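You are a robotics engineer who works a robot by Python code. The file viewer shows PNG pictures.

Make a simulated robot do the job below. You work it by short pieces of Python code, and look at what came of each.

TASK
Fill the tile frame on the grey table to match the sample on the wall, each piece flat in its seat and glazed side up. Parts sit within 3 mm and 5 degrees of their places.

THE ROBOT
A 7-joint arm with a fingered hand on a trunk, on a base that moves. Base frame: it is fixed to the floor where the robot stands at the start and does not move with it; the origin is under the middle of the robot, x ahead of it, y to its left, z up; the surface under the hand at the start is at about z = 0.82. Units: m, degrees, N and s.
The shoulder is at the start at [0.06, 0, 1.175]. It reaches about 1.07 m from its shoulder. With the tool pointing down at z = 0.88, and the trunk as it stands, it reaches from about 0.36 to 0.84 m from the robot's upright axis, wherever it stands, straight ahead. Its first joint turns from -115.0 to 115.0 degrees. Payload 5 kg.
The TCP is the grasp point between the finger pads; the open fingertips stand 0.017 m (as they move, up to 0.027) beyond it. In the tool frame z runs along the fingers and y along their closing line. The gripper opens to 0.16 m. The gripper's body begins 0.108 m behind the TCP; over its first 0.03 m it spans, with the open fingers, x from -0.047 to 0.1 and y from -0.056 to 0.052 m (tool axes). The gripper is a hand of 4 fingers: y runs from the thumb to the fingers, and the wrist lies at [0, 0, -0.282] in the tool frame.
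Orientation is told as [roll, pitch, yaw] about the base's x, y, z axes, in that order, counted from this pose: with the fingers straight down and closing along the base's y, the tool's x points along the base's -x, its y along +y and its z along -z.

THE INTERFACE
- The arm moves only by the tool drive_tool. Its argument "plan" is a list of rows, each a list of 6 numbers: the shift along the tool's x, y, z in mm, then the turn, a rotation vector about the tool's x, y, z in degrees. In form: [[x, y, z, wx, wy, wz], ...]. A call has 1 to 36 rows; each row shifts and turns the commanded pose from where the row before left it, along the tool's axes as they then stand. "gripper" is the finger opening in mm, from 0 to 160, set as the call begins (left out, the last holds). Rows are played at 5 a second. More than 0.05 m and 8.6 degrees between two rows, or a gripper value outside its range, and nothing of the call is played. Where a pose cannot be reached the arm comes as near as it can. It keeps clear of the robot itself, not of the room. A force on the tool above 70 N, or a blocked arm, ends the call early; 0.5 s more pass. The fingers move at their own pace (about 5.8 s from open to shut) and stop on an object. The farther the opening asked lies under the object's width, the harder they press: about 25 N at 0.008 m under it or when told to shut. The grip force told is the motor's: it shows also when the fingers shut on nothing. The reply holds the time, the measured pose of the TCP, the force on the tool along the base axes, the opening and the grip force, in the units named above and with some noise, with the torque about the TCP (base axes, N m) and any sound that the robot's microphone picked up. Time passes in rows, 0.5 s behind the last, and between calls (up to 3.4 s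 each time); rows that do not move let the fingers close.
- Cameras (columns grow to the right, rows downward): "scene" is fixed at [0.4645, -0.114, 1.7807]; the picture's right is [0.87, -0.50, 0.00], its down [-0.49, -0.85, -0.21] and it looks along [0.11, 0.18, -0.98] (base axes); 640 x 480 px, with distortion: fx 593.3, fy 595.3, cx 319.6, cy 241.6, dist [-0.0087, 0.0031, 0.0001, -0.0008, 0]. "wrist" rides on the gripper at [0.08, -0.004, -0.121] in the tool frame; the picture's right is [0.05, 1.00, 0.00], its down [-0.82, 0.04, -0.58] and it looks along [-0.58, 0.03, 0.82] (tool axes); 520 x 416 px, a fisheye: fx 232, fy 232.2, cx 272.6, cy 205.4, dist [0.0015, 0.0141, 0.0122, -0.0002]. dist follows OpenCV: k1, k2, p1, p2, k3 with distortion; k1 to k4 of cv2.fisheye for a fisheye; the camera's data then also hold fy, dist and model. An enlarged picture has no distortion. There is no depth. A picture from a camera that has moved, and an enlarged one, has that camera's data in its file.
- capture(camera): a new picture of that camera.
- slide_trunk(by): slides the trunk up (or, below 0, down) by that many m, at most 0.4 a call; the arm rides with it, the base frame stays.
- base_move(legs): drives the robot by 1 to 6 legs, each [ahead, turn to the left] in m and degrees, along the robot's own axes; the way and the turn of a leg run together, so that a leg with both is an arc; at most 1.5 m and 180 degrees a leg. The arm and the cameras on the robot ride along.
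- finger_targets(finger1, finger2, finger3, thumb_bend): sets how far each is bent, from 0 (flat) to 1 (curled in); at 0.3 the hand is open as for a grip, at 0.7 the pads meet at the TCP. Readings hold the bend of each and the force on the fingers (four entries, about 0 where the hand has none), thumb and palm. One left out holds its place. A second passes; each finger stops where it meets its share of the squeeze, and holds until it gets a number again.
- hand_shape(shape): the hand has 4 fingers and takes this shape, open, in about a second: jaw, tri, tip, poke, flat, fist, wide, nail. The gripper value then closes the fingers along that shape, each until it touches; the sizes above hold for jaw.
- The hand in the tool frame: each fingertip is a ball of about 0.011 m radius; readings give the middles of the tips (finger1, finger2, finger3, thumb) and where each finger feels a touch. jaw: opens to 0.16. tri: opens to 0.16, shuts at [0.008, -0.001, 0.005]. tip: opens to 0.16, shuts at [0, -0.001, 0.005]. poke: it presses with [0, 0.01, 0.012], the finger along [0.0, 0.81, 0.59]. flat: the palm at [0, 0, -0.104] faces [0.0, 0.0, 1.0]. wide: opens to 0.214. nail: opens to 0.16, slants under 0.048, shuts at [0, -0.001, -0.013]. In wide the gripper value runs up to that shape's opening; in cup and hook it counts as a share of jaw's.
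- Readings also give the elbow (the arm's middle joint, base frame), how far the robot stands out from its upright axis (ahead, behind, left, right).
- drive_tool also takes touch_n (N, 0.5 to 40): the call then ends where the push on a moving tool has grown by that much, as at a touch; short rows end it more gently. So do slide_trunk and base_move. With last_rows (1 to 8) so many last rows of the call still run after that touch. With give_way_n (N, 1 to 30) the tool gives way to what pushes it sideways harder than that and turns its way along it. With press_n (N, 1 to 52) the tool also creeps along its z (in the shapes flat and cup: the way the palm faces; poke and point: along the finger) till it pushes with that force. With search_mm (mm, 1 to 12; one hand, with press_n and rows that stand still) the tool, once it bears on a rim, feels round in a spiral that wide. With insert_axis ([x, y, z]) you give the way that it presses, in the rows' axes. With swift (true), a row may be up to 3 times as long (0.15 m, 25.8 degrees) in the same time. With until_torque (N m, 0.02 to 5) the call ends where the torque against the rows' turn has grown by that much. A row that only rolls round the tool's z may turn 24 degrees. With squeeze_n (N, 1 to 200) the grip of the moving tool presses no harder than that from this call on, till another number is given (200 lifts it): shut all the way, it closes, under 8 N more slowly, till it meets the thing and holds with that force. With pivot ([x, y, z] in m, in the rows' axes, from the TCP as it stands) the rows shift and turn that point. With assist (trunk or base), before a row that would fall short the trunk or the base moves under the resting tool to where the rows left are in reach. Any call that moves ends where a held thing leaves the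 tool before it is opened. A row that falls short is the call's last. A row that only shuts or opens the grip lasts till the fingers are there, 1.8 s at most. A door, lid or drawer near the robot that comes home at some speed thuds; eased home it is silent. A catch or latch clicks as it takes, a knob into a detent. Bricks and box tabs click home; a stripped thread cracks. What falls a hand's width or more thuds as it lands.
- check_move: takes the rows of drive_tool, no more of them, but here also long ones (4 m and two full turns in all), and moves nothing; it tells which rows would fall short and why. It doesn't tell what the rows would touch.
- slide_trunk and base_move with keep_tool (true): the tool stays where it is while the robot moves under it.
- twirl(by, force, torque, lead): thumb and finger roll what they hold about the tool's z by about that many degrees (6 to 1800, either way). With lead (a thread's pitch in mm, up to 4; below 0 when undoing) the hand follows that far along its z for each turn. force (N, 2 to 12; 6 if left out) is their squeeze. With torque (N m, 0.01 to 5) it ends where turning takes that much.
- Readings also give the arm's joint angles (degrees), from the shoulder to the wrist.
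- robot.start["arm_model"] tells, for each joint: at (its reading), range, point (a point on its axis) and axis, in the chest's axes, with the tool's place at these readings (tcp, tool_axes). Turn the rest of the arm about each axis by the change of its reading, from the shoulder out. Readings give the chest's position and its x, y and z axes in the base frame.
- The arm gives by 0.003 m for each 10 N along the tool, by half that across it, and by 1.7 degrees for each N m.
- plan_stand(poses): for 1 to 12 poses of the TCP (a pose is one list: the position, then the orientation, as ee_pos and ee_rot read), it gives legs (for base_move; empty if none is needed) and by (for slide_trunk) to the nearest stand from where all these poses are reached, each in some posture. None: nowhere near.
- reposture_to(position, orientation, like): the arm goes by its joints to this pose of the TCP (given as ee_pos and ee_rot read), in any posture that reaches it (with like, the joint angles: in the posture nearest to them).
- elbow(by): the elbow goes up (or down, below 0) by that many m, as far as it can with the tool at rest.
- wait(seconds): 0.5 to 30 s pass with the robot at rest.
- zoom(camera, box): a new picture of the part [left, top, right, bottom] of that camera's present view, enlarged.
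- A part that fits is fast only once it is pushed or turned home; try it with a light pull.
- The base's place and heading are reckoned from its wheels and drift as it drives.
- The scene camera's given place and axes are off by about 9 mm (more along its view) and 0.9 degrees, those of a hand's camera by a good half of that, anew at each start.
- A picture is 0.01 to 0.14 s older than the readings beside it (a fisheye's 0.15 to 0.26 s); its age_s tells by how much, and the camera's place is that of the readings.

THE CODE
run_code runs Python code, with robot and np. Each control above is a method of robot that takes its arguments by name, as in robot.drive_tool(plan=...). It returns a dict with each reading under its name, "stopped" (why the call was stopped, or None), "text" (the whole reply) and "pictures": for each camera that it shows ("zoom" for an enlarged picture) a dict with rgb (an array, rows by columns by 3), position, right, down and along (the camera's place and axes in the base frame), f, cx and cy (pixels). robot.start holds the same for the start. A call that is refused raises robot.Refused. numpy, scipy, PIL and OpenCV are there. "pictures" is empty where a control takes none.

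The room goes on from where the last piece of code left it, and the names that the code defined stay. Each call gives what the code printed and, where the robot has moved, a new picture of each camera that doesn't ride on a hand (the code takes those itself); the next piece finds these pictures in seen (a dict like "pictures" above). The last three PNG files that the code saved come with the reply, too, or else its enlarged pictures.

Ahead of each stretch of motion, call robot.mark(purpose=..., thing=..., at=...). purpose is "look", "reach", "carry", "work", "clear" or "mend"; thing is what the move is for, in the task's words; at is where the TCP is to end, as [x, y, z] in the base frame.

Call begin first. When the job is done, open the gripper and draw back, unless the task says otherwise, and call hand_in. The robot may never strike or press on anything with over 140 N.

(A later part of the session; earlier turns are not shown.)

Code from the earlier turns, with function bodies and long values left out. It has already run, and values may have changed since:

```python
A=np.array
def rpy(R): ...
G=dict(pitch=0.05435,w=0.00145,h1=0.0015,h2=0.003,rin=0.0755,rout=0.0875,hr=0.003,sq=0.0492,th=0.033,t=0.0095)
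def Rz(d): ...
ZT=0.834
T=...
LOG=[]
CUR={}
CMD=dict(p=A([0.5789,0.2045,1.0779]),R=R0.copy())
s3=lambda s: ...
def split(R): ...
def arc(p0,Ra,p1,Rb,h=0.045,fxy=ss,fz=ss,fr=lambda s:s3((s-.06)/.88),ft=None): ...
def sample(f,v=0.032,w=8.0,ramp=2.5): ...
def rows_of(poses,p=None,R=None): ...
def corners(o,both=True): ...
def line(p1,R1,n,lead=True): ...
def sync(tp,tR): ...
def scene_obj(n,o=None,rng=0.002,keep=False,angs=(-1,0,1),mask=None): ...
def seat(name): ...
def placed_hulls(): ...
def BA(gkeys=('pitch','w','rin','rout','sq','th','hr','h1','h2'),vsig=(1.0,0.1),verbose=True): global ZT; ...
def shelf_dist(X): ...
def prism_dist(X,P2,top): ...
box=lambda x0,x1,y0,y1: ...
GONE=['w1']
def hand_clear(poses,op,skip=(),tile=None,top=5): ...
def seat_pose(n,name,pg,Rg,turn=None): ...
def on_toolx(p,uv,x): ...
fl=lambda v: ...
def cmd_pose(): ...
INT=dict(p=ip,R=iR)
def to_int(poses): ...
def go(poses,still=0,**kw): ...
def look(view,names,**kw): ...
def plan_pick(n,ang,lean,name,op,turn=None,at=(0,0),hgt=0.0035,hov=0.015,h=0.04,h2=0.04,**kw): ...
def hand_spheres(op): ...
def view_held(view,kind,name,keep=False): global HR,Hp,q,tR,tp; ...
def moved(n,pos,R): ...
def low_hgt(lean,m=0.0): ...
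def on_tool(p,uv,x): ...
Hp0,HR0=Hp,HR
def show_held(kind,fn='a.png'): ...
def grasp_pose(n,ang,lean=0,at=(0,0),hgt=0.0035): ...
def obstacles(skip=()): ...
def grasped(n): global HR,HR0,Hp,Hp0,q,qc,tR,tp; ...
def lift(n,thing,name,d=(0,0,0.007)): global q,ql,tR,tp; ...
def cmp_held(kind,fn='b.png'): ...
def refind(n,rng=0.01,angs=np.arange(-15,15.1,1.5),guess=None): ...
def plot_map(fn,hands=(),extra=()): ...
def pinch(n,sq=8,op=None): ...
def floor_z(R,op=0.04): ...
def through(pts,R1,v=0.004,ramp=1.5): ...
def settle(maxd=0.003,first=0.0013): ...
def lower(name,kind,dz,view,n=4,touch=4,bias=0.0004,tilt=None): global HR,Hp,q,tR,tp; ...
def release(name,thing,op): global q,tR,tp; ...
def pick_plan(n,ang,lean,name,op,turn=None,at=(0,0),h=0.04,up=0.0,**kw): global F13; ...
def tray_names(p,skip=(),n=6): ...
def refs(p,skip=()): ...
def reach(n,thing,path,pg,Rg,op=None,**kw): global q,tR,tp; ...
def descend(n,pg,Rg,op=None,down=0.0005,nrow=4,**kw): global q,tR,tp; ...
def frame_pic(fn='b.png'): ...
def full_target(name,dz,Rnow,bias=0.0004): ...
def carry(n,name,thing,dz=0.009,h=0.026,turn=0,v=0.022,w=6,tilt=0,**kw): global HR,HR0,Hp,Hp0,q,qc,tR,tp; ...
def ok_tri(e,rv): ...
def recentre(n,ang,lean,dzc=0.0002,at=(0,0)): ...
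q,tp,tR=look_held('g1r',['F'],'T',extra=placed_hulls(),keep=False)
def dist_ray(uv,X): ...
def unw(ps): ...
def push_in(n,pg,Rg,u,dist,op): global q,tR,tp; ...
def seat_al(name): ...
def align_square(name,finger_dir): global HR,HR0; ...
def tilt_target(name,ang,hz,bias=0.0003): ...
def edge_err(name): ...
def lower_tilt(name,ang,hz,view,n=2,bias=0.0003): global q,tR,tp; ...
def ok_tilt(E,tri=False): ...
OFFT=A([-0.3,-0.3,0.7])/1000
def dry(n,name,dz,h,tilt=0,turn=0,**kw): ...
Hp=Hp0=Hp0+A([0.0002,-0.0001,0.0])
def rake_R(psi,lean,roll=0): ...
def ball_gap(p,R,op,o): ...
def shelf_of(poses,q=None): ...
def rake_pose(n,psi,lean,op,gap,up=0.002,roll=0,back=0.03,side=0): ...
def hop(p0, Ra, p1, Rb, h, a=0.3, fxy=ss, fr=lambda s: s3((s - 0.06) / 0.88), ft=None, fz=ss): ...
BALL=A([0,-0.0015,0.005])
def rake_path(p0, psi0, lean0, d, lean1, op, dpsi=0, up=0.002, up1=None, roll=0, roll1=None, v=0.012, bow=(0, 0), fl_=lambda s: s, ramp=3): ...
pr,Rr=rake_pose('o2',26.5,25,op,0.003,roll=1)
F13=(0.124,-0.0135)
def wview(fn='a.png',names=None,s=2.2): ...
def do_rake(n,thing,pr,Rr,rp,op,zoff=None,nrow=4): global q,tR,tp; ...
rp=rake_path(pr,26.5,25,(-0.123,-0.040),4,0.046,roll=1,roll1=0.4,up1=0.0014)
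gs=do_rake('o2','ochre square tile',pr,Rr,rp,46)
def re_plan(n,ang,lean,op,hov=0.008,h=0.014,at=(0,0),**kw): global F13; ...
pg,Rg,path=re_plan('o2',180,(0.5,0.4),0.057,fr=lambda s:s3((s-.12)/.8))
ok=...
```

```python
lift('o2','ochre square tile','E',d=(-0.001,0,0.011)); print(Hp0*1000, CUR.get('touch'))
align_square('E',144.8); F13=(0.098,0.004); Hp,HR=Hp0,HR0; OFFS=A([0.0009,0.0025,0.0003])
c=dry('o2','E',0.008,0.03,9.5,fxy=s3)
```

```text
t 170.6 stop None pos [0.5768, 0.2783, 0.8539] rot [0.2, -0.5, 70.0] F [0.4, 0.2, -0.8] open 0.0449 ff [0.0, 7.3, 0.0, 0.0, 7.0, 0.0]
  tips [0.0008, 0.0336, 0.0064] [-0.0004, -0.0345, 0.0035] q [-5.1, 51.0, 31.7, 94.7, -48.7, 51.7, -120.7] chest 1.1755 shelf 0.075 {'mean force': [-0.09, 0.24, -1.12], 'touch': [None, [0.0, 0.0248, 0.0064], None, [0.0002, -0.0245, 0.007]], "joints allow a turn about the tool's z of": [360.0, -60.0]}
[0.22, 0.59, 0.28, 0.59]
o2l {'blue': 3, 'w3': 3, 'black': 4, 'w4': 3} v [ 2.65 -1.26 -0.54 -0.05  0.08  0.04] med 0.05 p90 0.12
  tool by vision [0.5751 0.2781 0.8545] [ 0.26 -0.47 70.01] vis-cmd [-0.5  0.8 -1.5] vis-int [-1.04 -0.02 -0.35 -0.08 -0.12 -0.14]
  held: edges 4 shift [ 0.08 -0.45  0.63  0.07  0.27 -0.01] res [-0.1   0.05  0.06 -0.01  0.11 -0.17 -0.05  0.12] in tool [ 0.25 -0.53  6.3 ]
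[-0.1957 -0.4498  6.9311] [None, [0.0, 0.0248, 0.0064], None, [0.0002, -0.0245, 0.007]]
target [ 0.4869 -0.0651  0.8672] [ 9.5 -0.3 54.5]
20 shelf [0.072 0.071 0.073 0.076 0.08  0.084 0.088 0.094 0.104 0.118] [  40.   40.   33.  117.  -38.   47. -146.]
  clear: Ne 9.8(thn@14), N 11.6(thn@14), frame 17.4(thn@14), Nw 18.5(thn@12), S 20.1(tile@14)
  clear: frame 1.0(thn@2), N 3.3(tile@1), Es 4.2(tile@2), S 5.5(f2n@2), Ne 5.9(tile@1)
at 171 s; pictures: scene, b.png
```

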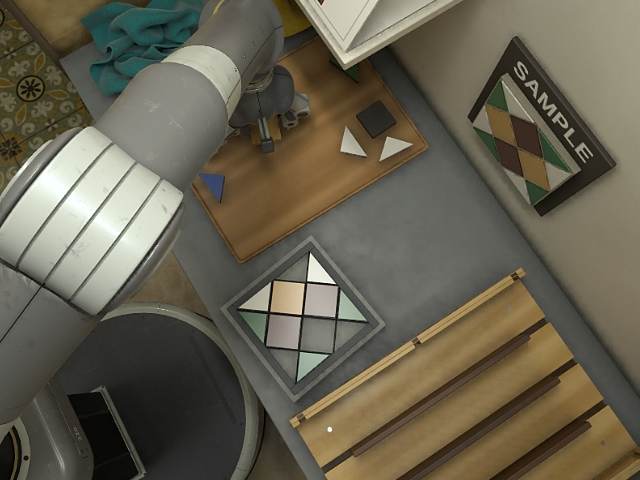

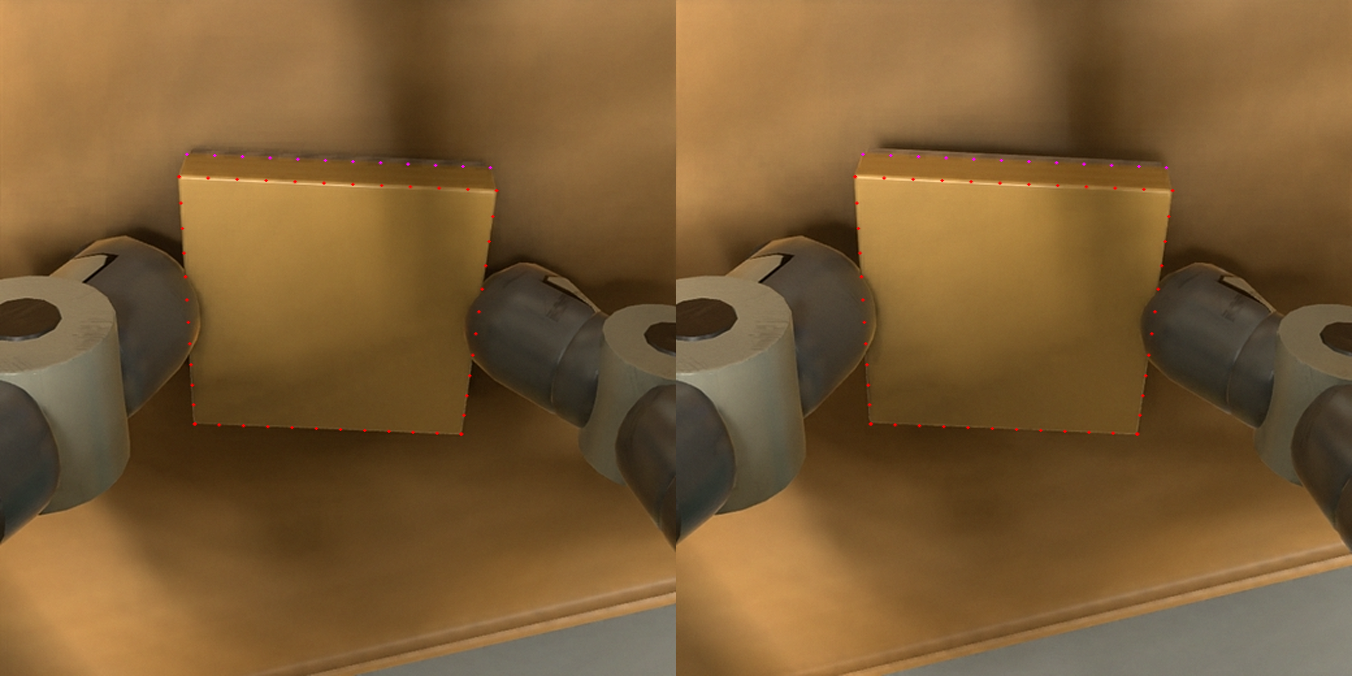

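```python
F13=(0.09,0.008); fx=lambda s:s3(min(1,s/0.93)); c=dry('o2','E',0.008,0.03,9.5,fxy=fx); assert c>0.065
carry('o2','E','ochre square tile',dz=0.008,h=0.03,tilt=9.5,fxy=fx)
```

```text
target [ 0.4869 -0.0651  0.8672] [ 9.5 -0.3 54.5]
21 shelf [0.072 0.071 0.073 0.077 0.081 0.085 0.089 0.093 0.102 0.114] [  40.   40.   33.  117.  -38.   47. -146.]
  clear: Ne 12.6(thn@15), N 15.0(tile@15), blue 16.3(f13@0), Nw 19.6(thn@12), frame 20.0(thn@15)
  clear: frame 1.0(thn@2), Es 4.2(tile@2), N 4.2(tile@1), S 5.5(f2n@2), Ne 6.2(tile@1)
21 rows; shelf min 0.071 end 0.282 q [  40.   40.   33.  117.  -38.   47. -146.]
  clear: frame 1.0(thn@18), Es 4.2(tile@18), N 4.2(tile@17), S 5.5(f2n@18), Ne 6.2(tile@17)
t 175.5 stop None pos [0.4879, -0.0686, 0.8662] rot [9.4, -0.2, 54.7] F [-0.2, -0.1, -0.6] open 0.0449 ff [0.0, 7.3, 0.1, 0.0, 7.0, 0.1]
  tips [0.0008, 0.0336, 0.0064] [-0.0004, -0.0345, 0.0035] q [39.7, 39.7, 33.2, 117.0, -38.4, 46.9, -146.4] chest 1.1755 shelf 0.284 {'mean force': [-0.09, 0.22, -0.75], 'touch': [None, [0.0003, 0.0252, 0.0068], None, [0.0001, -0.0257, 0.0076]], "joints allow a turn about the tool's z of": [360.0, -40.0]}
[0.22, 0.59, 0.28, 0.59] [[0.0301, 0.1008, 0.003], [0.0008, 0.0336, 0.0064], [-0.0305, 0.0944, 0.0053], [-0.0004, -0.0345, 0.0035]]
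o2p93 {'F': 10} v [0.92 1.44 1.53 0.04 0.16 0.15] med 0.04 p90 0.38
  tool by vision [ 0.4879 -0.0655  0.8672] [ 9.63  0.06 54.62] vis-cmd [ 1.  -0.4  0. ] vis-int [ 1.89  2.09  0.34 -0.24  0.29  0.15]
  held: edges 4 shift [-0.13  0.55  0.56 -0.21 -0.41 -0.05] res [-0.    0.02  0.05  0.03 -0.01  0.02  0.05  0.03] in tool [ 0.35 -0.59  6.36]
  vs seat E [ 0.19 -3.05 11.93] deg [9.59 0.37 0.12]
  bottom corners vs seat [[-1.5, -0.1, 16.3], [-0.8, -0.2, 8.2], [-0.6, -0.1, 7.8], [-1.3, -0.1, 16.0]]
at 176 s; pictures: scene, a.png, b.png
```

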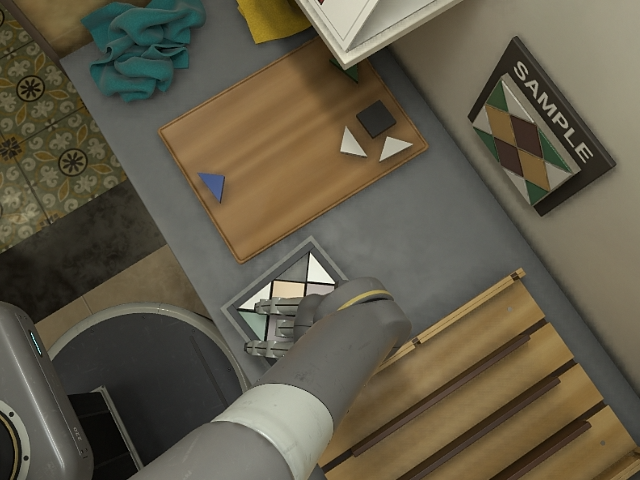

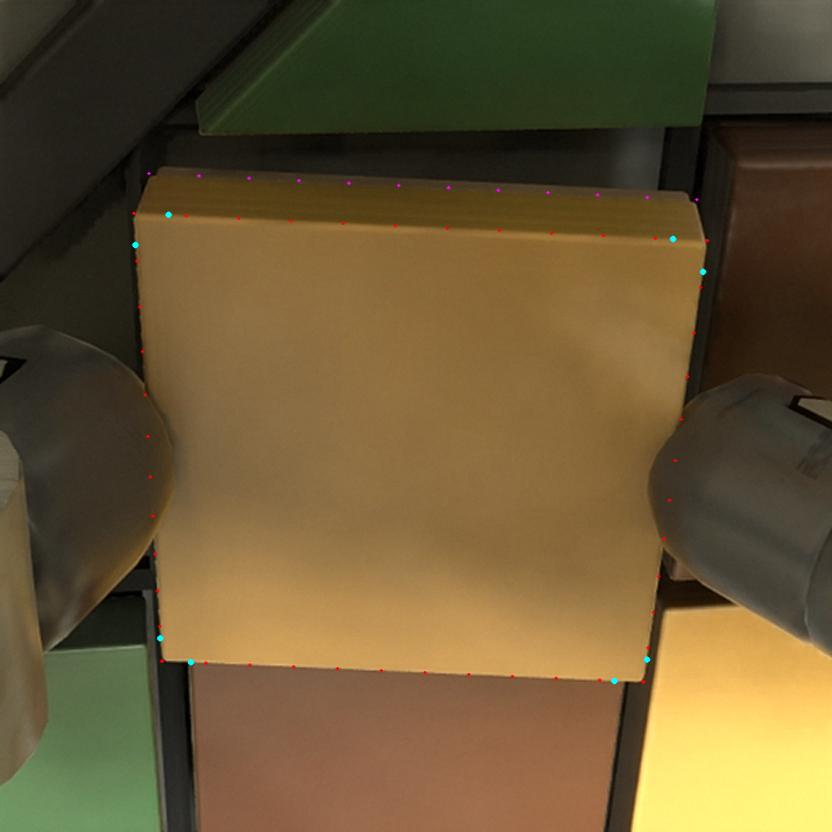

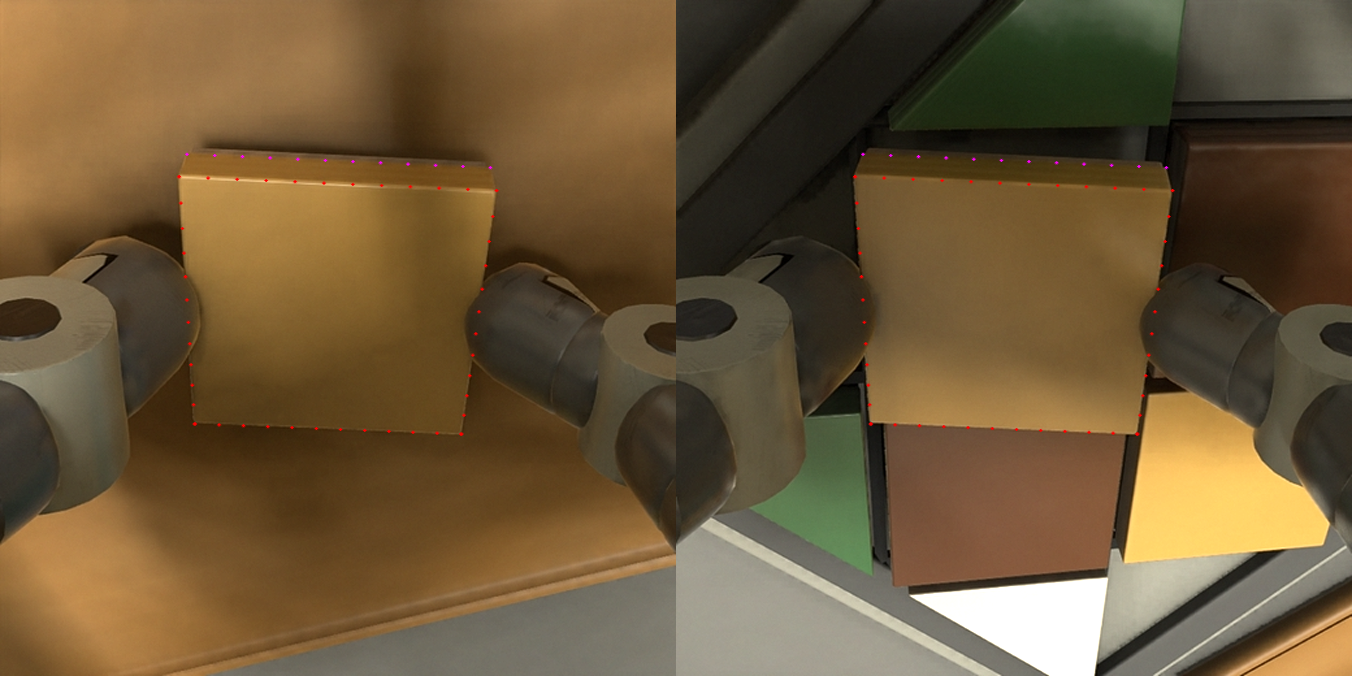

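```python
Hp=Hp0=Hp0+A([0.0002,-0.0001,-0.0001]); p1,R1=tilt_target('E',9.5,0.0034); _,fp,fR=T['F']
for op in (0.045,0.052):
    print(op,[(nm,((R1@A(c)+p1-fp)@fR*1000).round(1).tolist()) for nm,c,rr in hand_spheres(op) if nm in ('thn','thn2')],G['rin'])
m=min(((R1@A(c)+p1-fp)@fR)[1] for nm,c,rr in hand_spheres(0.050) if nm=='thn')+G['rin']; print(m); assert m>0
E=lower_tilt('E',9.5,0.0035,'o2q')
if ok_tilt(E): release('E','ochre square tile',52)
```

```text
0.045 [('thn', [21.9, -71.2, 0.7]), ('thn2', [27.3, -75.2, 8.7]), ('thn', [33.3, -59.9, 0.7]), ('thn2', [37.2, -65.3, 8.8])] 0.07401341423013459
0.052 [('thn', [24.4, -73.6, 0.1]), ('thn2', [29.7, -77.6, 8.1]), ('thn', [35.8, -62.4, 0.2]), ('thn2', [39.7, -67.8, 8.2])] 0.07401341423013459
0.0011111491220615333
  correction [-0.58  0.38 -4.62] 0
  clear: frame -3.5(thn@1), S 0.8(f2n@1), Ws 8.5(f13@1), Sw 9.2(f13@1), W 10.2(f13@1)
t 176.7 stop None pos [0.4854, -0.0662, 0.8623] rot [9.4, -0.2, 54.7] F [-0.6, -0.2, -0.3] open 0.0449 ff [0.0, 7.2, 0.0, 0.0, 7.1, 0.0]
  tips [0.0008, 0.0336, 0.0064] [-0.0004, -0.0345, 0.0035] q [39.3, 40.2, 32.9, 117.2, -38.6, 46.2, -145.6] chest 1.1755 shelf 0.284 {'mean force': [0.18, 0.23, -0.57], 'touch': [None, [0.0, 0.0253, 0.0061], None, [0.0008, -0.0253, 0.007]], "joints allow a turn about the tool's z of": [360.0, -40.0]}
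o2q {'F': 10} v [1.16 2.15 0.45 0.06 0.13 0.08] med 0.03 p90 0.34
  tool by vision [ 0.4869 -0.0637  0.8625] [ 9.61  0.07 54.59] vis-cmd [-0.5  1.5 -0.1] vis-int [ 1.39  3.61  0.24 -0.27  0.27  0.12]
  bottom corners vs seat [[0.4, -0.8, 11.7], [1.1, -0.9, 3.5], [1.2, -0.9, 3.2], [0.5, -0.8, 11.4]]
at 177 s; pictures: scene, a.png
```

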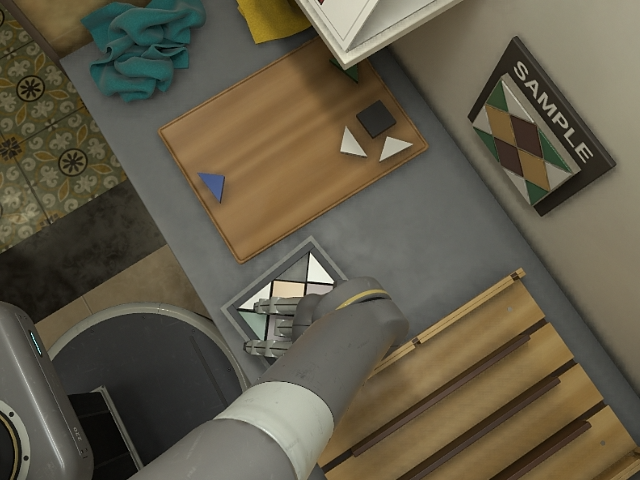

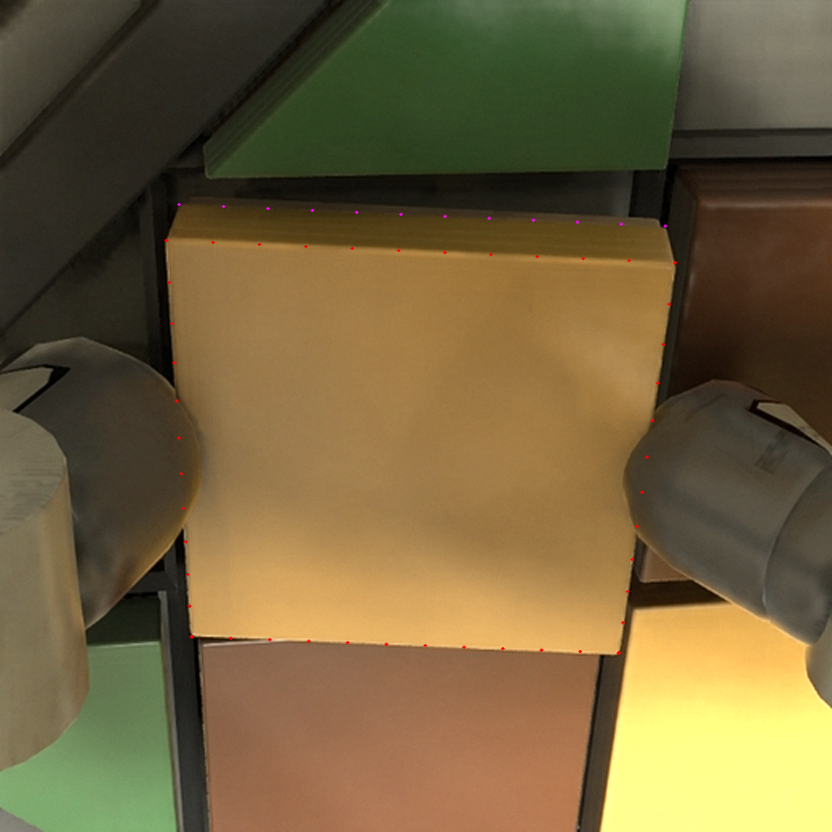

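```python
release('E','ochre square tile',53)
```

```text
t 178.1 stop None pos [0.4853, -0.066, 0.8626] rot [9.4, -0.2, 54.7] F [-0.5, 0.1, 1.0] open 0.0518 ff [0.0, 0.0, 0.0, 0.1, 0.9, 0.0]
  tips [0.0012, 0.0357, 0.0059] [0.0, -0.0386, 0.0038] q [39.3, 40.1, 32.9, 117.2, -38.6, 46.2, -145.7] chest 1.1756 shelf 0.283 {'mean force': [-0.1, 0.24, -0.13], 'touch': [None, None, None, [0.0078, -0.0457, 0.0143]], "joints allow a turn about the tool's z of": [360.0, -40.0]}
Ev {'F': 10} v [0.93 2.24 0.39 0.09 0.15 0.08] med 0.05 p90 0.31
  tool by vision [ 0.4869 -0.0635  0.8628] [ 9.63  0.09 54.62] vis-cmd [-0.5  1.6  0.2] vis-int [ 1.41  3.72  0.49 -0.26  0.3   0.15]
  held: edges 4 shift [-0.64 -0.21  0.42  0.29  0.04  0.78] res [ 0.04 -0.02 -0.03  0.01 -0.01  0.03  0.01 -0.03] in tool [ 1.66 -0.84 14.02]
  vs seat E [-0.64 -0.21  0.42] deg [0.29 0.04 0.78]
at 178 s; pictures: scene, a.png
```

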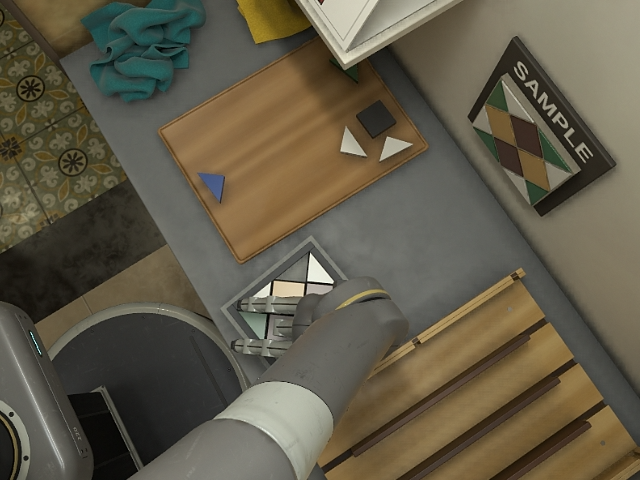

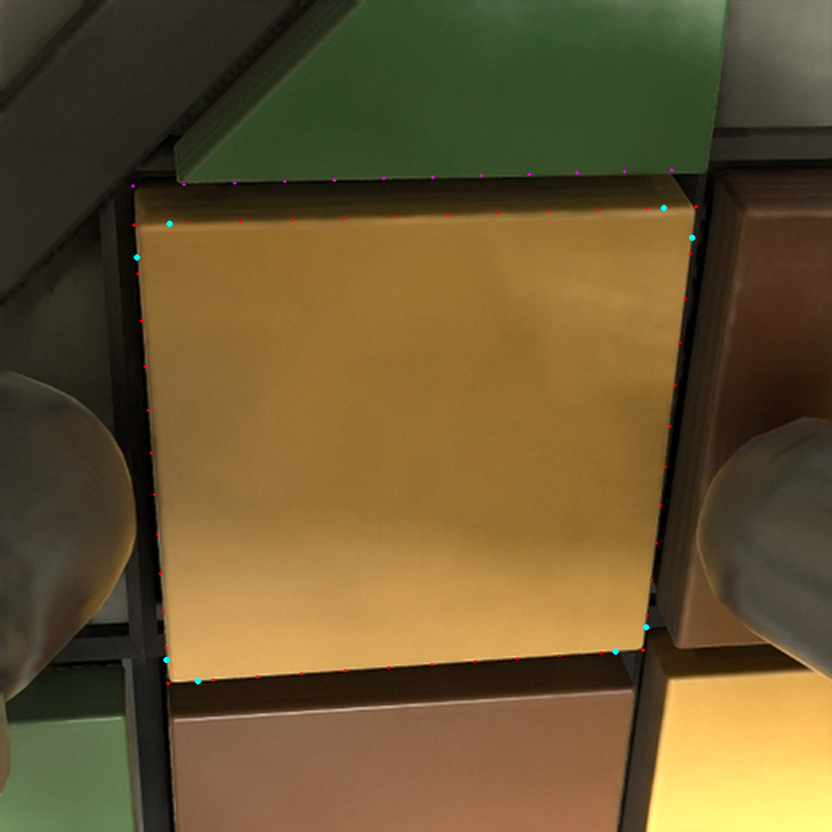

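```python
F13=(0.124,-0.0135); op=0.022
for psi,lean,side,up in ((3.5,18,0,0.002),(3.5,20,0.0,0.002),(3.5,20,0.002,0.003),(3.5,22,0.002,0.003)):
    pr,Rr=rake_pose('w3',psi,lean,op,0.002,up=up,roll=0.5,side=side); p0=INT['p']+OFFT+[0,0,0.016]
    path=sample(hop(p0,INT['R'],pr+[0,0,0.013],rake_R(psi,lean+2,0.5),0.014,a=0.4,fxy=s3,fr=s3,ft=lambda s:s3(s/.85))); cl,qq=shelf_of(path); c2,q2=shelf_of([(pr,Rr)]*2,qq)
    print(lean,pr,len(path),cl[-4:],c2,q2.round(0),ball_gap(pr,Rr,op,T['w3'])); hand_clear([(pr,Rr)],op,top=6); hand_clear(path,op,top=7)
plot_map('a.png',[(pr,Rr,op)])
for xy,ln in (((0.605,0.175),0),((0.605,0.175),3),((0.595,0.175),2),((0.585,0.176),0)):
    T['tmp']=['T',A([*xy,ZT]),T['w3'][2]]; GONE.append('tmp'); pg2,Rg2=grasp_pose('tmp',0,(ln,0.4),(0,0),0); pg2[2]=floor_z(Rg2,0.041)
    p2=sample(arc(pr,Rr,pg2+[0,0,0.018],Rg2,h=0)); c,q3=shelf_of(p2+[(pg2,Rg2)],q2); print(xy,ln,c[-2:],q3.round(0)); F13=(0.1,0.003); hand_clear([(pg2,Rg2)],0.041,['w3']); del T['tmp']; GONE.remove('tmp')
F13=(0.124,-0.0135); print([j['range'] for j in robot.start['arm_model']['joints']] if 'joints' in robot.start['arm_model'] else robot.start['arm_model'])
```

```text
18 [0.7104 0.1848 0.8486] 14 [0.076 0.063 0.056 0.054] [0.054 0.054] [-12.  49.   7.  93. -31.  26. -62.] [0.0029 0.001 ]
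  clear: w3 1.0(th@0), tray 2.0(thn@0), black 3.2(f2n@0), w4 5.9(thn2@0), g4 24.5(f13@0), rimR 34.1(thn2@0)
  clear: w3 7.9(thn@12), black 8.8(f2n@13), w4 12.0(thn@13), E 12.1(thn@0), tray 15.0(thn@13), Ne 17.2(thn@1), N 18.6(thn@1)
20 [0.7102 0.1853 0.8486] 14 [0.085 0.073 0.065 0.063] [0.062 0.062] [-14.  48.   5.  95. -30.  22. -60.] [0.0029 0.001 ]
  clear: w3 1.0(th@0), tray 2.0(thn@0), black 2.9(f2n@0), w4 6.3(thn2@0), g4 25.7(f13@0), rimR 34.5(thn2@0)
  clear: w3 8.1(f2n@11), black 9.2(f2n@13), E 12.1(thn@0), w4 12.5(thn@13), tray 15.0(thn@13), Ne 17.3(thn@1), N 18.7(thn@1)
20 [0.7095 0.1867 0.8496] 14 [0.085 0.073 0.065 0.063] [0.062 0.062] [-14.  48.   5.  95. -30.  22. -60.] [0.0029 0.0011]
  clear: w3 1.1(th@0), tray 3.0(thn@0), black 3.4(f2n@0), w4 8.1(thn2@0), g4 26.6(f13@0), rimR 36.2(thn2@0)
  clear: w3 8.5(thn@12), black 10.3(f2n@13), E 12.1(thn@0), w4 14.3(thn@13), tray 16.0(thn@13), Ne 17.3(thn@1), N 18.6(thn@1)
22 [0.7093 0.1868 0.8497] 14 [0.095 0.082 0.074 0.072] [0.071 0.071] [-17.  48.   2.  97. -28.  18. -58.] [0.0029 0.001 ]
  clear: w3 1.0(th@0), tray 3.0(thn@0), black 3.1(f2n@0), w4 8.3(thn2@0), g4 27.8(f13@0), rimR 36.2(thn2@0)
  clear: w3 8.9(thn@12), black 10.7(f2n@13), E 12.2(thn@0), w4 14.6(thn@13), tray 16.0(thn@13), Ne 17.3(thn@1), N 18.7(thn@1)
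(0.605, 0.175) 0 [0.048 0.06 ] [   5.   51.   31.   97.  -49.   50. -153.]
  clear: tray 0.0(thn@0), rimR 22.6(f13@0), blue 32.0(f13@0), frame 57.0(f13@0), rimN 63.3(f13@0)
(0.605, 0.175) 3 [0.048 0.06 ] [   9.   51.   34.   98.  -48.   49. -154.]
  clear: tray 0.0(thn@0), rimR 22.1(f13@0), blue 32.4(f13@0), frame 56.9(f13@0), rimN 63.7(f13@0)
(0.595, 0.175) 2 [0.057 0.067] [   8.   50.   33.  100.  -49.   48. -152.]
  clear: tray 0.0(thn@0), rimR 22.7(f13@0), blue 24.3(f13@0), rimN 53.8(f13@0), frame 58.6(f13@0)
(0.585, 0.176) 0 [0.066 0.075] [   5.   49.   31.  101.  -49.   48. -150.]
  clear: tray 0.0(thn@0), blue 15.5(f13@0), rimR 24.4(f13@0), rimN 43.8(f13@0), frame 61.4(f13@0)
{'at': [-9.88, 24.64, 14.97, 94.59, -27.18, 72.59, -83.3], 'range': [[-112.0, 112.0], [-18.0, 155.0], [-147.0, 147.0], [2.0, 147.0], [-164.0, 164.0], [-164.0, 164.0], [-172.0, 172.0]], 'point': [[0.06, -0.0001, -0.1], [0.06, -0.0001, 0.0], [0.1076, 0.0082, 0.1055], [0.2513, 0.0436, 0.3358], [0.3689, 0.0978, 0.3107], [0.5788, 0.2042, 0.1839], [0.5789, 0.2042, 0.1139]], 'axis': [[0.0, 0.0001, -1.0], [-0.1715, 0.9852, 0.0001], [0.4107, 0.0714, 0.909], [-0.397, 0.9115, 0.1077], [0.7853, 0.3981, -0.4742], [-0.1009, 0.8602, -0.4999], [0.0003, 0.0004, -1.0]], 'slides': [False, False, False, False, False, False, False], 'tcp': [0.5789, 0.2043, -0.0978], 'tool_axes': [[-1.0, 0.0, -0.0003], [0.0, 1.0, 0.0004], [0.0003, 0.0004, -1.0]]}
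at 178 s; pictures: a.png
```

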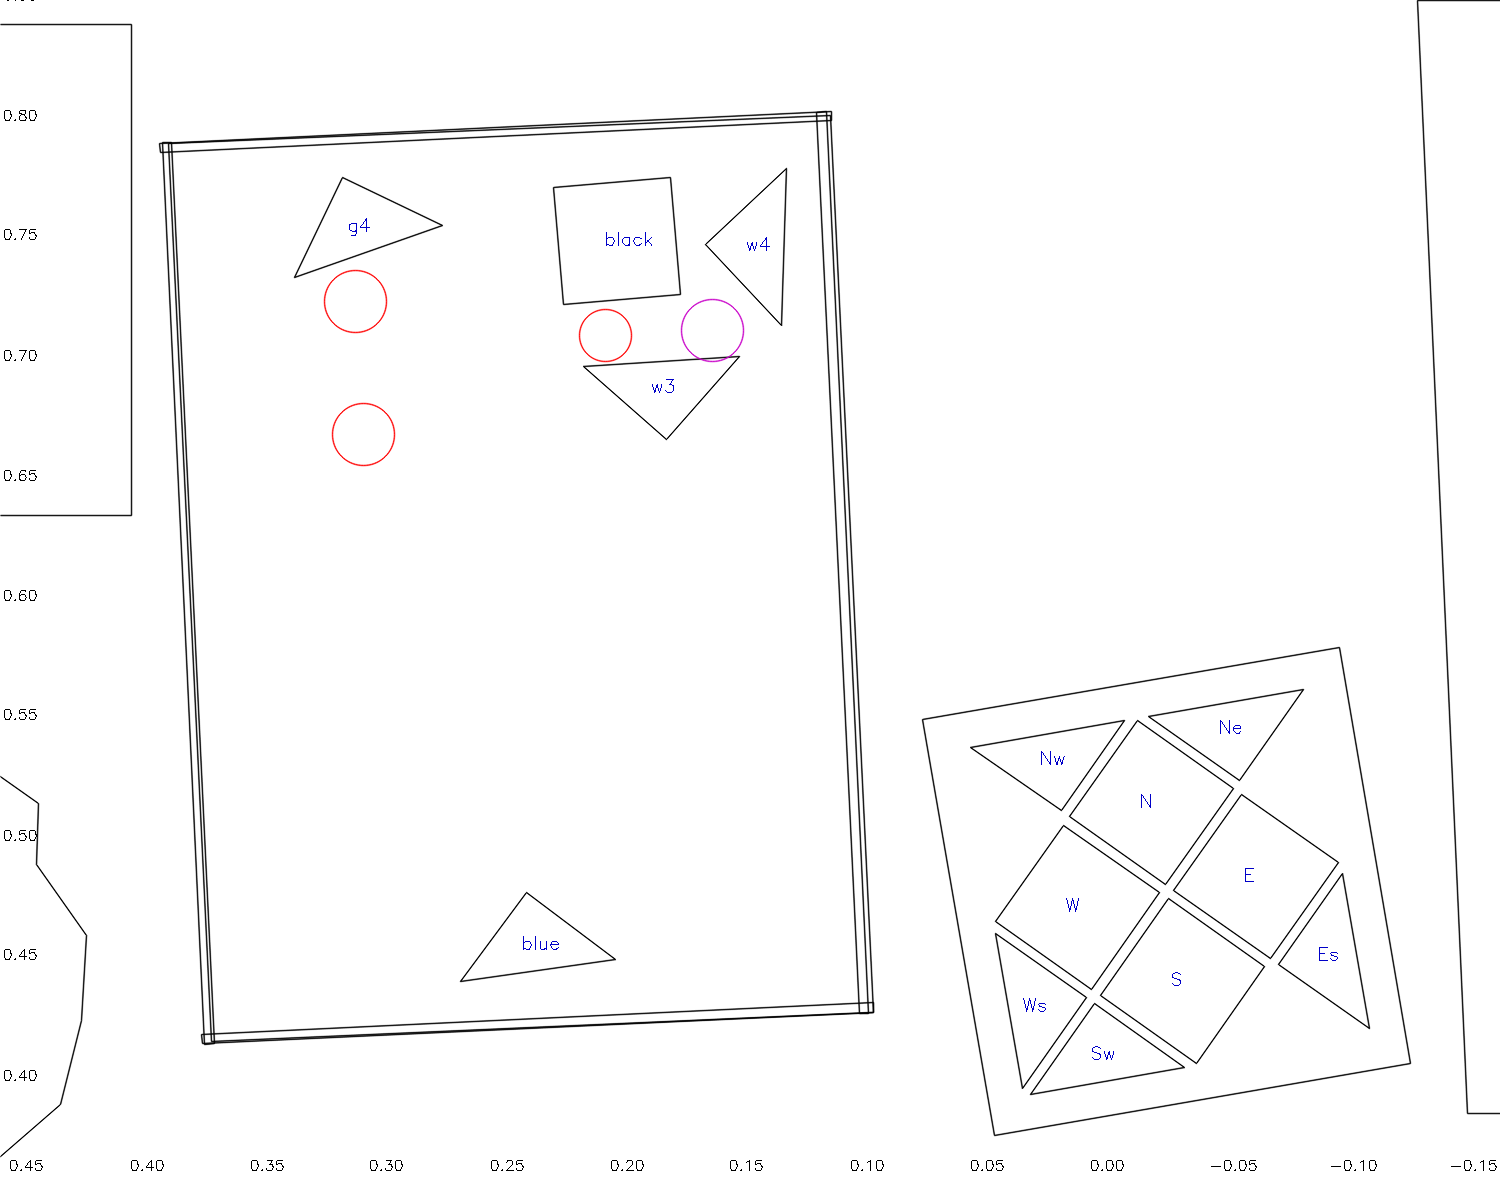

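```python
def clear_up(thing,d=(0,0,0.015),n=2):
    sync(tp,INT['R']); robot.mark(purpose='clear',thing=thing,at=fl(tp+d)); p0=CMD['p']; d=A(d)
    r=go([(p0+d*A([(i/n)**3,(i/n)**3,i/n]),CMD['R']) for i in range(1,n+1)]); assert not r['stopped']; sync(INT['p']+OFFT,INT['R'])
op=0.022; pr,Rr=rake_pose('w3',6,22,op,0.0025,up=0.003,roll=0.5,side=0.0); print(pr,ball_gap(pr,Rr,op,T['w3'])); hand_clear([(pr,Rr)],op,top=6)
clear_up('ochre square tile',(0,0.001,0.016))
sync(INT['p']+A([-0.0012,0,-0.0006]),INT['R'])
path=sample(hop(CMD['p'],CMD['R'],pr+[0,0,0.013],rake_R(6,24,0.5),0.018,a=0.42,fxy=s3,fr=s3,ft=lambda s:s3(s/.85))); cl,qq=shelf_of(path); print(cl); assert cl.min()>0.066; hand_clear(path,op,top=7)
reach('w3','white triangle tile',path,pr,Rr,op=22); frame_pic(); scene_obj('E',('S',*seat('E'))); wview()
```

```text
[0.7099 0.1863 0.8497] [0.0026 0.0024]
  clear: w3 2.4(th@0), tray 3.0(thn@0), black 3.4(f2n@0), w4 7.2(thn2@0), g4 30.0(f13@0), rimR 35.6(thn2@0)
t 179.0 stop None pos [0.4868, -0.0656, 0.8779] rot [9.4, -0.2, 54.7] F [-0.4, -0.4, 0.7] open 0.0524 ff [0.0, 0.1, 0.1, 0.1, 0.0, 0.0]
  tips [0.0012, 0.0357, 0.0059] [0.0, -0.0393, 0.0036] q [40.2, 38.3, 34.1, 117.4, -37.9, 47.9, -146.9] chest 1.1755 shelf 0.282 {"joints allow a turn about the tool's z of": [360.0, -40.0]}
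[0.28  0.268 0.246 0.225 0.203 0.183 0.162 0.143 0.125 0.108 0.094 0.081 0.073 0.072]
  clear: w3 10.2(f2n@12), black 10.8(f2n@13), E 11.1(thn@0), w4 13.9(thn@13), tray 16.0(thn@13), Ne 18.0(thn@1), frame 18.6(thn@0)
t 182.5 stop None pos [0.7161, 0.1849, 0.8657] rot [0.5, -23.9, 6.0] F [-0.4, -0.8, -0.2] open 0.0214 ff [0.1, 0.1, 0.0, 0.0, 0.1, 0.0]
  tips [0.0004, 0.0201, 0.0066] [0.0004, -0.0241, 0.0047] q [-15.4, 45.8, 2.5, 98.3, -28.8, 15.6, -60.1] chest 1.1755 shelf 0.066 {'mean force': [0.09, 0.11, -0.03], "joints allow a turn about the tool's z of": [320.0, -140.0]}
w3h97 {'w3': 3, 'black': 3, 'g4': 3} v [ 0.49 -0.91 -1.95  0.02  0.07  0.05] med 0.07 p90 0.25
  tool by vision [0.714  0.1853 0.8648] [  0.72 -23.86   5.91] vis-cmd [ 4.1 -1.   2.1] vis-int [ 2.91 -0.95  1.55  0.15  0.15  0.2 ]
  hover error mm [ 4.1 -1.  15.1]
Traceback (most recent call last):
  File "code106", line 8, in <module>
    reach('w3','white triangle tile',path,pr,Rr,op=22); frame_pic(); scene_obj('E',('S',*seat('E'))); wview()
    ~~~~~^^^^^^^^^^^^^^^^^^^^^^^^^^^^^^^^^^^^^^^^^^^^^
  File "code70", line 10, in reach
    assert np.linalg.norm(tp-CMD['p'])<0.004
           ^^^^^^^^^^^^^^^^^^^^^^^^^^^^^^^^^
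AssertionError
at 183 s; pictures: scene, 838_zoom.png, 839_zoom.png, 840_zoom.png
```

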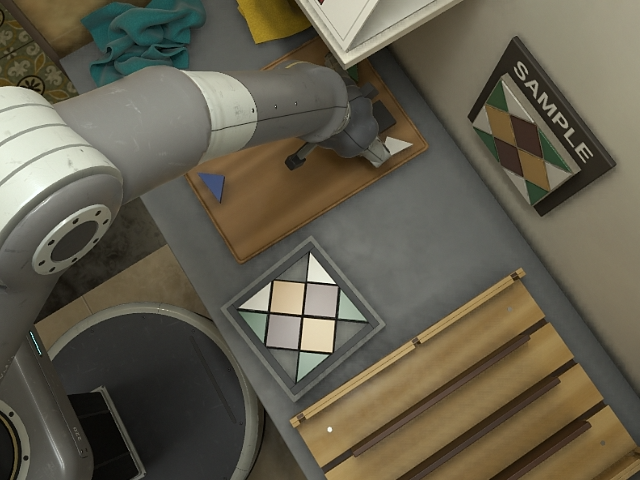

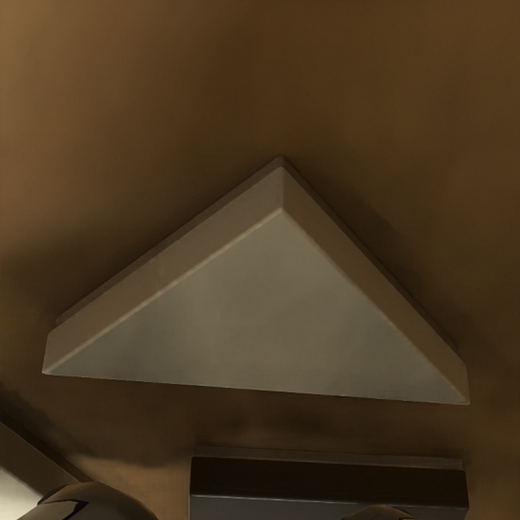

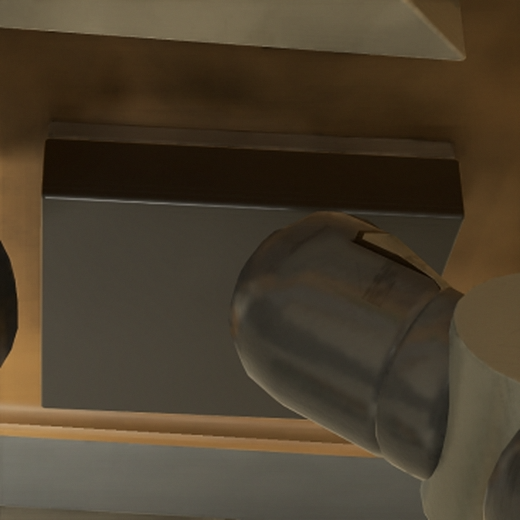

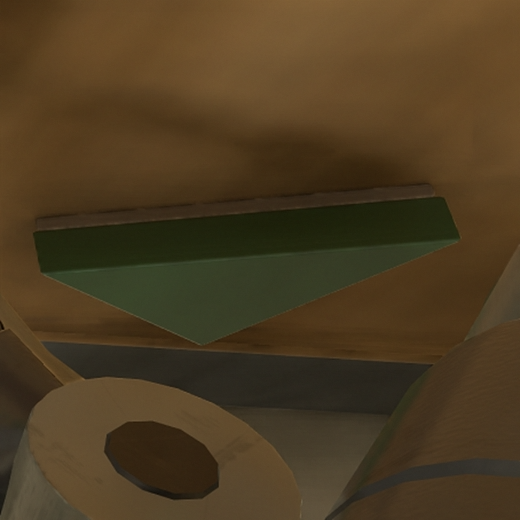

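```python
print(INT['p'],rpy(INT['R'])); cp=cmd_pose(); print(cp[0],rpy(cp[1]))
r=robot.capture(camera='wrist'); print({k:r[k] for k in r if k not in('pictures','text')}); print(r['text'])
q,tp,tR=look('w3h2',refs(pr),keep=False); frame_pic(); scene_obj('E',('S',*seat('E'))); wview()
```

```text
[0.7111 0.1863 0.8633] [  0.5473 -23.999    5.7774]
[0.716  0.1846 0.8628] [  0.5691 -23.9806   5.8088]
{'stopped': None, 'taken': ''}
taken
w3h2 {'w3': 3, 'black': 3, 'g4': 3} v [ 0.48 -0.93 -1.93  0.01  0.07  0.05] med 0.06 p90 0.25
  tool by vision [0.7141 0.1853 0.8648] [  0.72 -23.87   5.92] vis-cmd [ 4.1 -1.   2.1] vis-int [ 2.93 -0.95  1.53  0.15  0.14  0.21]
  scene E 3 d mm [-0.23 -0.3   0.  ] dyaw 0.71
at 183 s; pictures: scene, b.png, a.png
```

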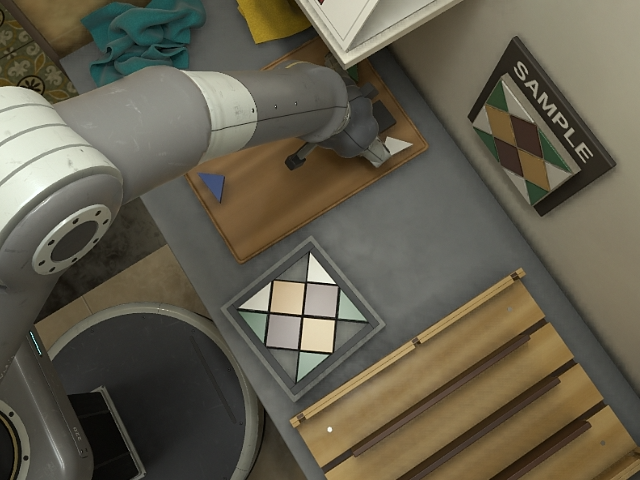

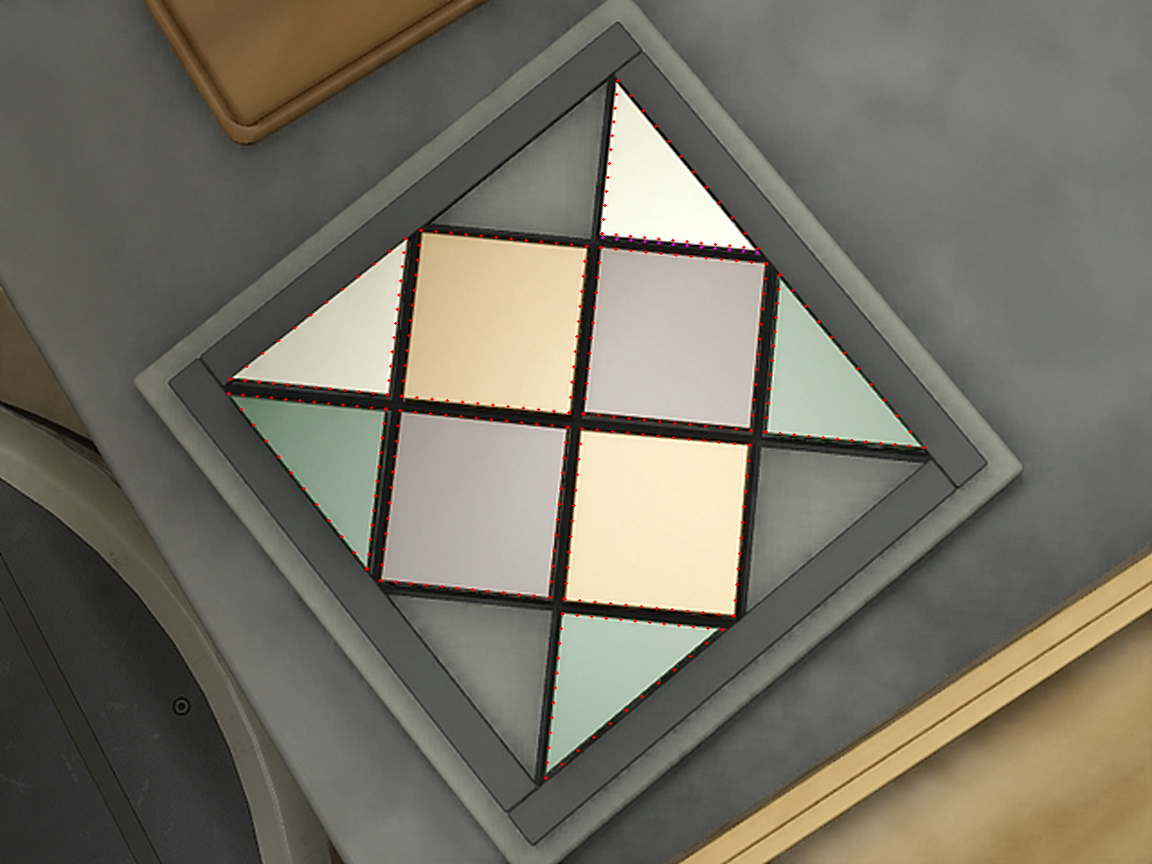

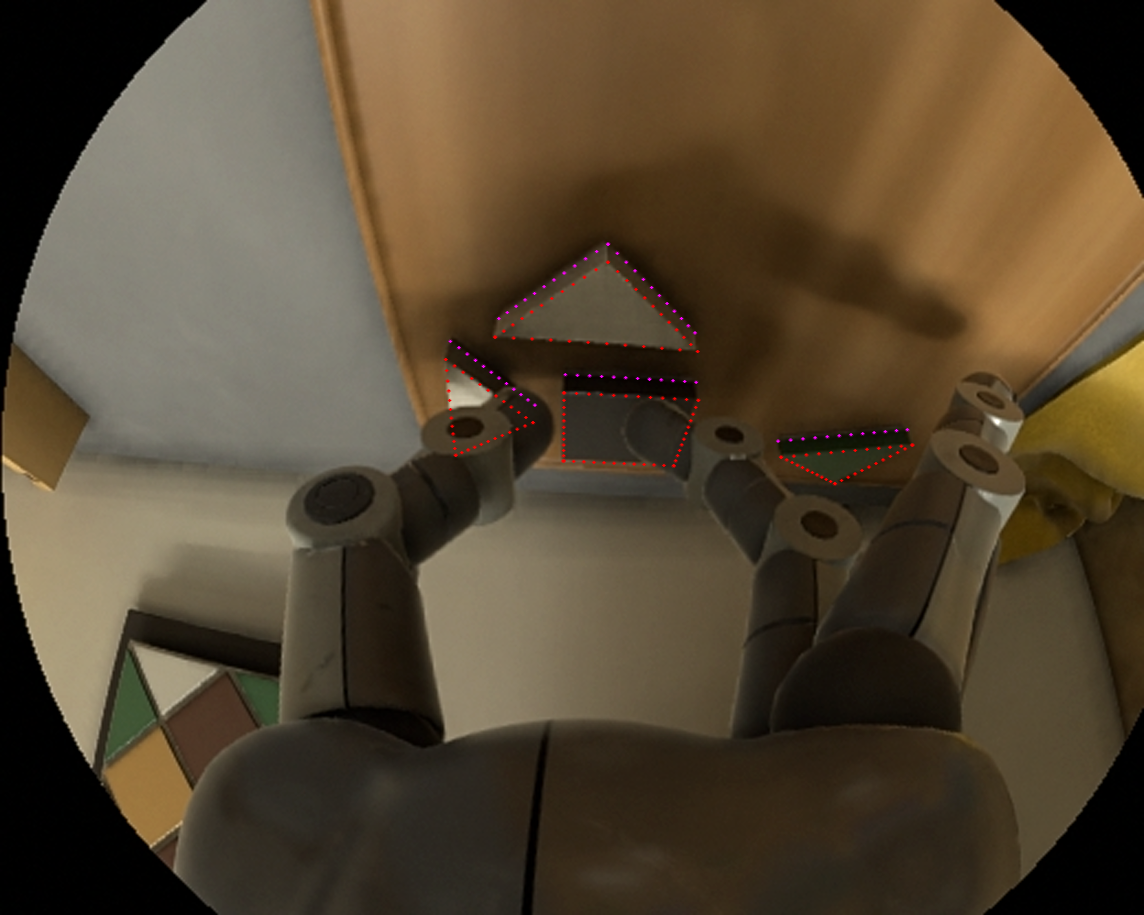

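```python
INT['p']=cp[0]
def hook(n,pr,Rr,op,nrow=4,**kw):
    global q,tp,tR
    sync(tp,INT['R']); r=go(line(pr,Rr,nrow),still=2,**kw); assert not r['stopped']
    q,tp,tR=look(n+'k',refs(pr),keep=False); print('  err',((tp-pr)*1000).round(1),'gaps',(ball_gap(tp,tR,op,T[n])*1000).round(1),'int drift',((cmd_pose()[0]-INT['p'])*1000).round(1)); hand_clear([(tp,tR)],op)
    return max(r['finger forces'])<1.5 and np.linalg.norm(tp-pr)<0.003
def slide(n,thing,rp,op):
    global q,tp,tR
    sync(tp,INT['R']); c,_=shelf_of(rp); print(c); assert c.min()>0.064; hand_clear(rp,op,[n],top=7)
    txt=robot.check_move(plan=rows_of(rp))['text']; assert txt.startswith('every row is in reach'),txt
    b0=tp+tR@BALL; y0=split(tR)[1]
    robot.mark(purpose='work',thing=thing,at=fl(rp[-1][0])); r=go(rp,still=3); assert not r['stopped']
    b1=rp[-1][0]+rp[-1][1]@BALL; D=Rz(split(rp[-1][1])[1]-y0); pos=b1+D@(T[n][1]-b0)-(b1-b0)/np.linalg.norm(b1-b0)*0.003; pos[2]=ZT
    q,tp,tR=look(n+'r%d'%len(LOG),tray_names(pos,[n])+['F'],keep=False,extra=placed_hulls()); return pos,D@T[n][2]
if hook('w3',pr,Rr,0.022):
    up=tp[2]-floor_z(Rr,0.022); rp=rake_path(tp,6,22,(-0.105,-0.011),4,0.022,up=up,up1=0.0018,roll=0.5,roll1=0.4)
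    gs=slide('w3','white triangle tile',rp,0.022); refind('w3',guess=gs)
wview('b.png')
```

```text
t 183.8 stop None pos [0.7112, 0.1854, 0.8484] rot [0.4, -21.9, 6.0] F [0.7, -0.2, 0.3] open 0.0214 ff [0.0, 0.1, 0.0, 0.0, 0.0, 0.0]
  tips [0.0004, 0.0201, 0.0066] [0.0004, -0.0241, 0.0047] q [-14.6, 47.7, 3.8, 96.7, -28.9, 17.6, -61.3] chest 1.1755 shelf 0.069 {'mean force': [-0.05, 0.14, 0.13], "joints allow a turn about the tool's z of": [320.0, -140.0]}
w3k {'w3': 3, 'black': 4} v [ 0.91 -1.21 -1.98 -0.11  0.17  0.03] med 0.04 p90 0.14
  tool by vision [0.7105 0.1873 0.849 ] [  0.75 -21.86   5.95] vis-cmd [ 0.6  1.1 -0.7] vis-int [-1.32  1.8   1.29  0.18  0.16  0.23]
  err [ 0.6  1.1 -0.7] gaps [2.8 2.7] int drift [ 0.2 -0.5  0.3]
  clear: tray 2.2(thn@0), w3 2.7(th@0), black 2.9(f2n@0), w4 7.1(thn2@0), g4 29.4(f13@0)
[0.07  0.07  0.07  0.07  0.07  0.07  0.07  0.071 0.072 0.072 0.073 0.073]
  clear: tray 1.8(thn@11), black 4.8(f2n@0), w4 8.2(thn2@0), g4 29.7(f13@0), rimR 30.4(thn2@11), rimL 65.3(f13@0), rimF 70.9(f13@0)
t 186.9 stop None pos [0.5991, 0.171, 0.8514] rot [0.6, -4.0, 6.2] F [0.2, 0.6, 0.0] open 0.0214 ff [0.0, 0.0, 0.1, 0.0, 0.0, 0.0]
  tips [0.0004, 0.0201, 0.0066] [0.0004, -0.0241, 0.0047] q [-7.0, 43.4, 13.5, 102.9, -27.5, 36.7, -73.7] chest 1.1755 shelf 0.077 {'mean force': [0.06, -0.05, 0.18], "joints allow a turn about the tool's z of": [330.0, -120.0]}
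w3r99 {'w4': 3, 'black': 4, 'F': 6} v [ 1.8  -1.02 -1.34  0.03 -0.12  0.14] med 0.04 p90 0.14
  tool by vision [0.5992 0.1726 0.8512] [ 0.64 -3.87  6.04] vis-cmd [-7.9 -3.9  3.9] vis-int [-9.19 -2.09  5.19  0.23  0.15  0.08]
  held: edges 3 shift [ 0.2   0.23  0.06 -0.    0.04  0.43] res [0.05 0.09 0.12 0.14 0.09 0.05] in tool [25.7  -0.53 11.63]
w3 now [0.5745 0.1696 0.8378] -176.2
at 187 s; pictures: scene, a.png, b.png
```

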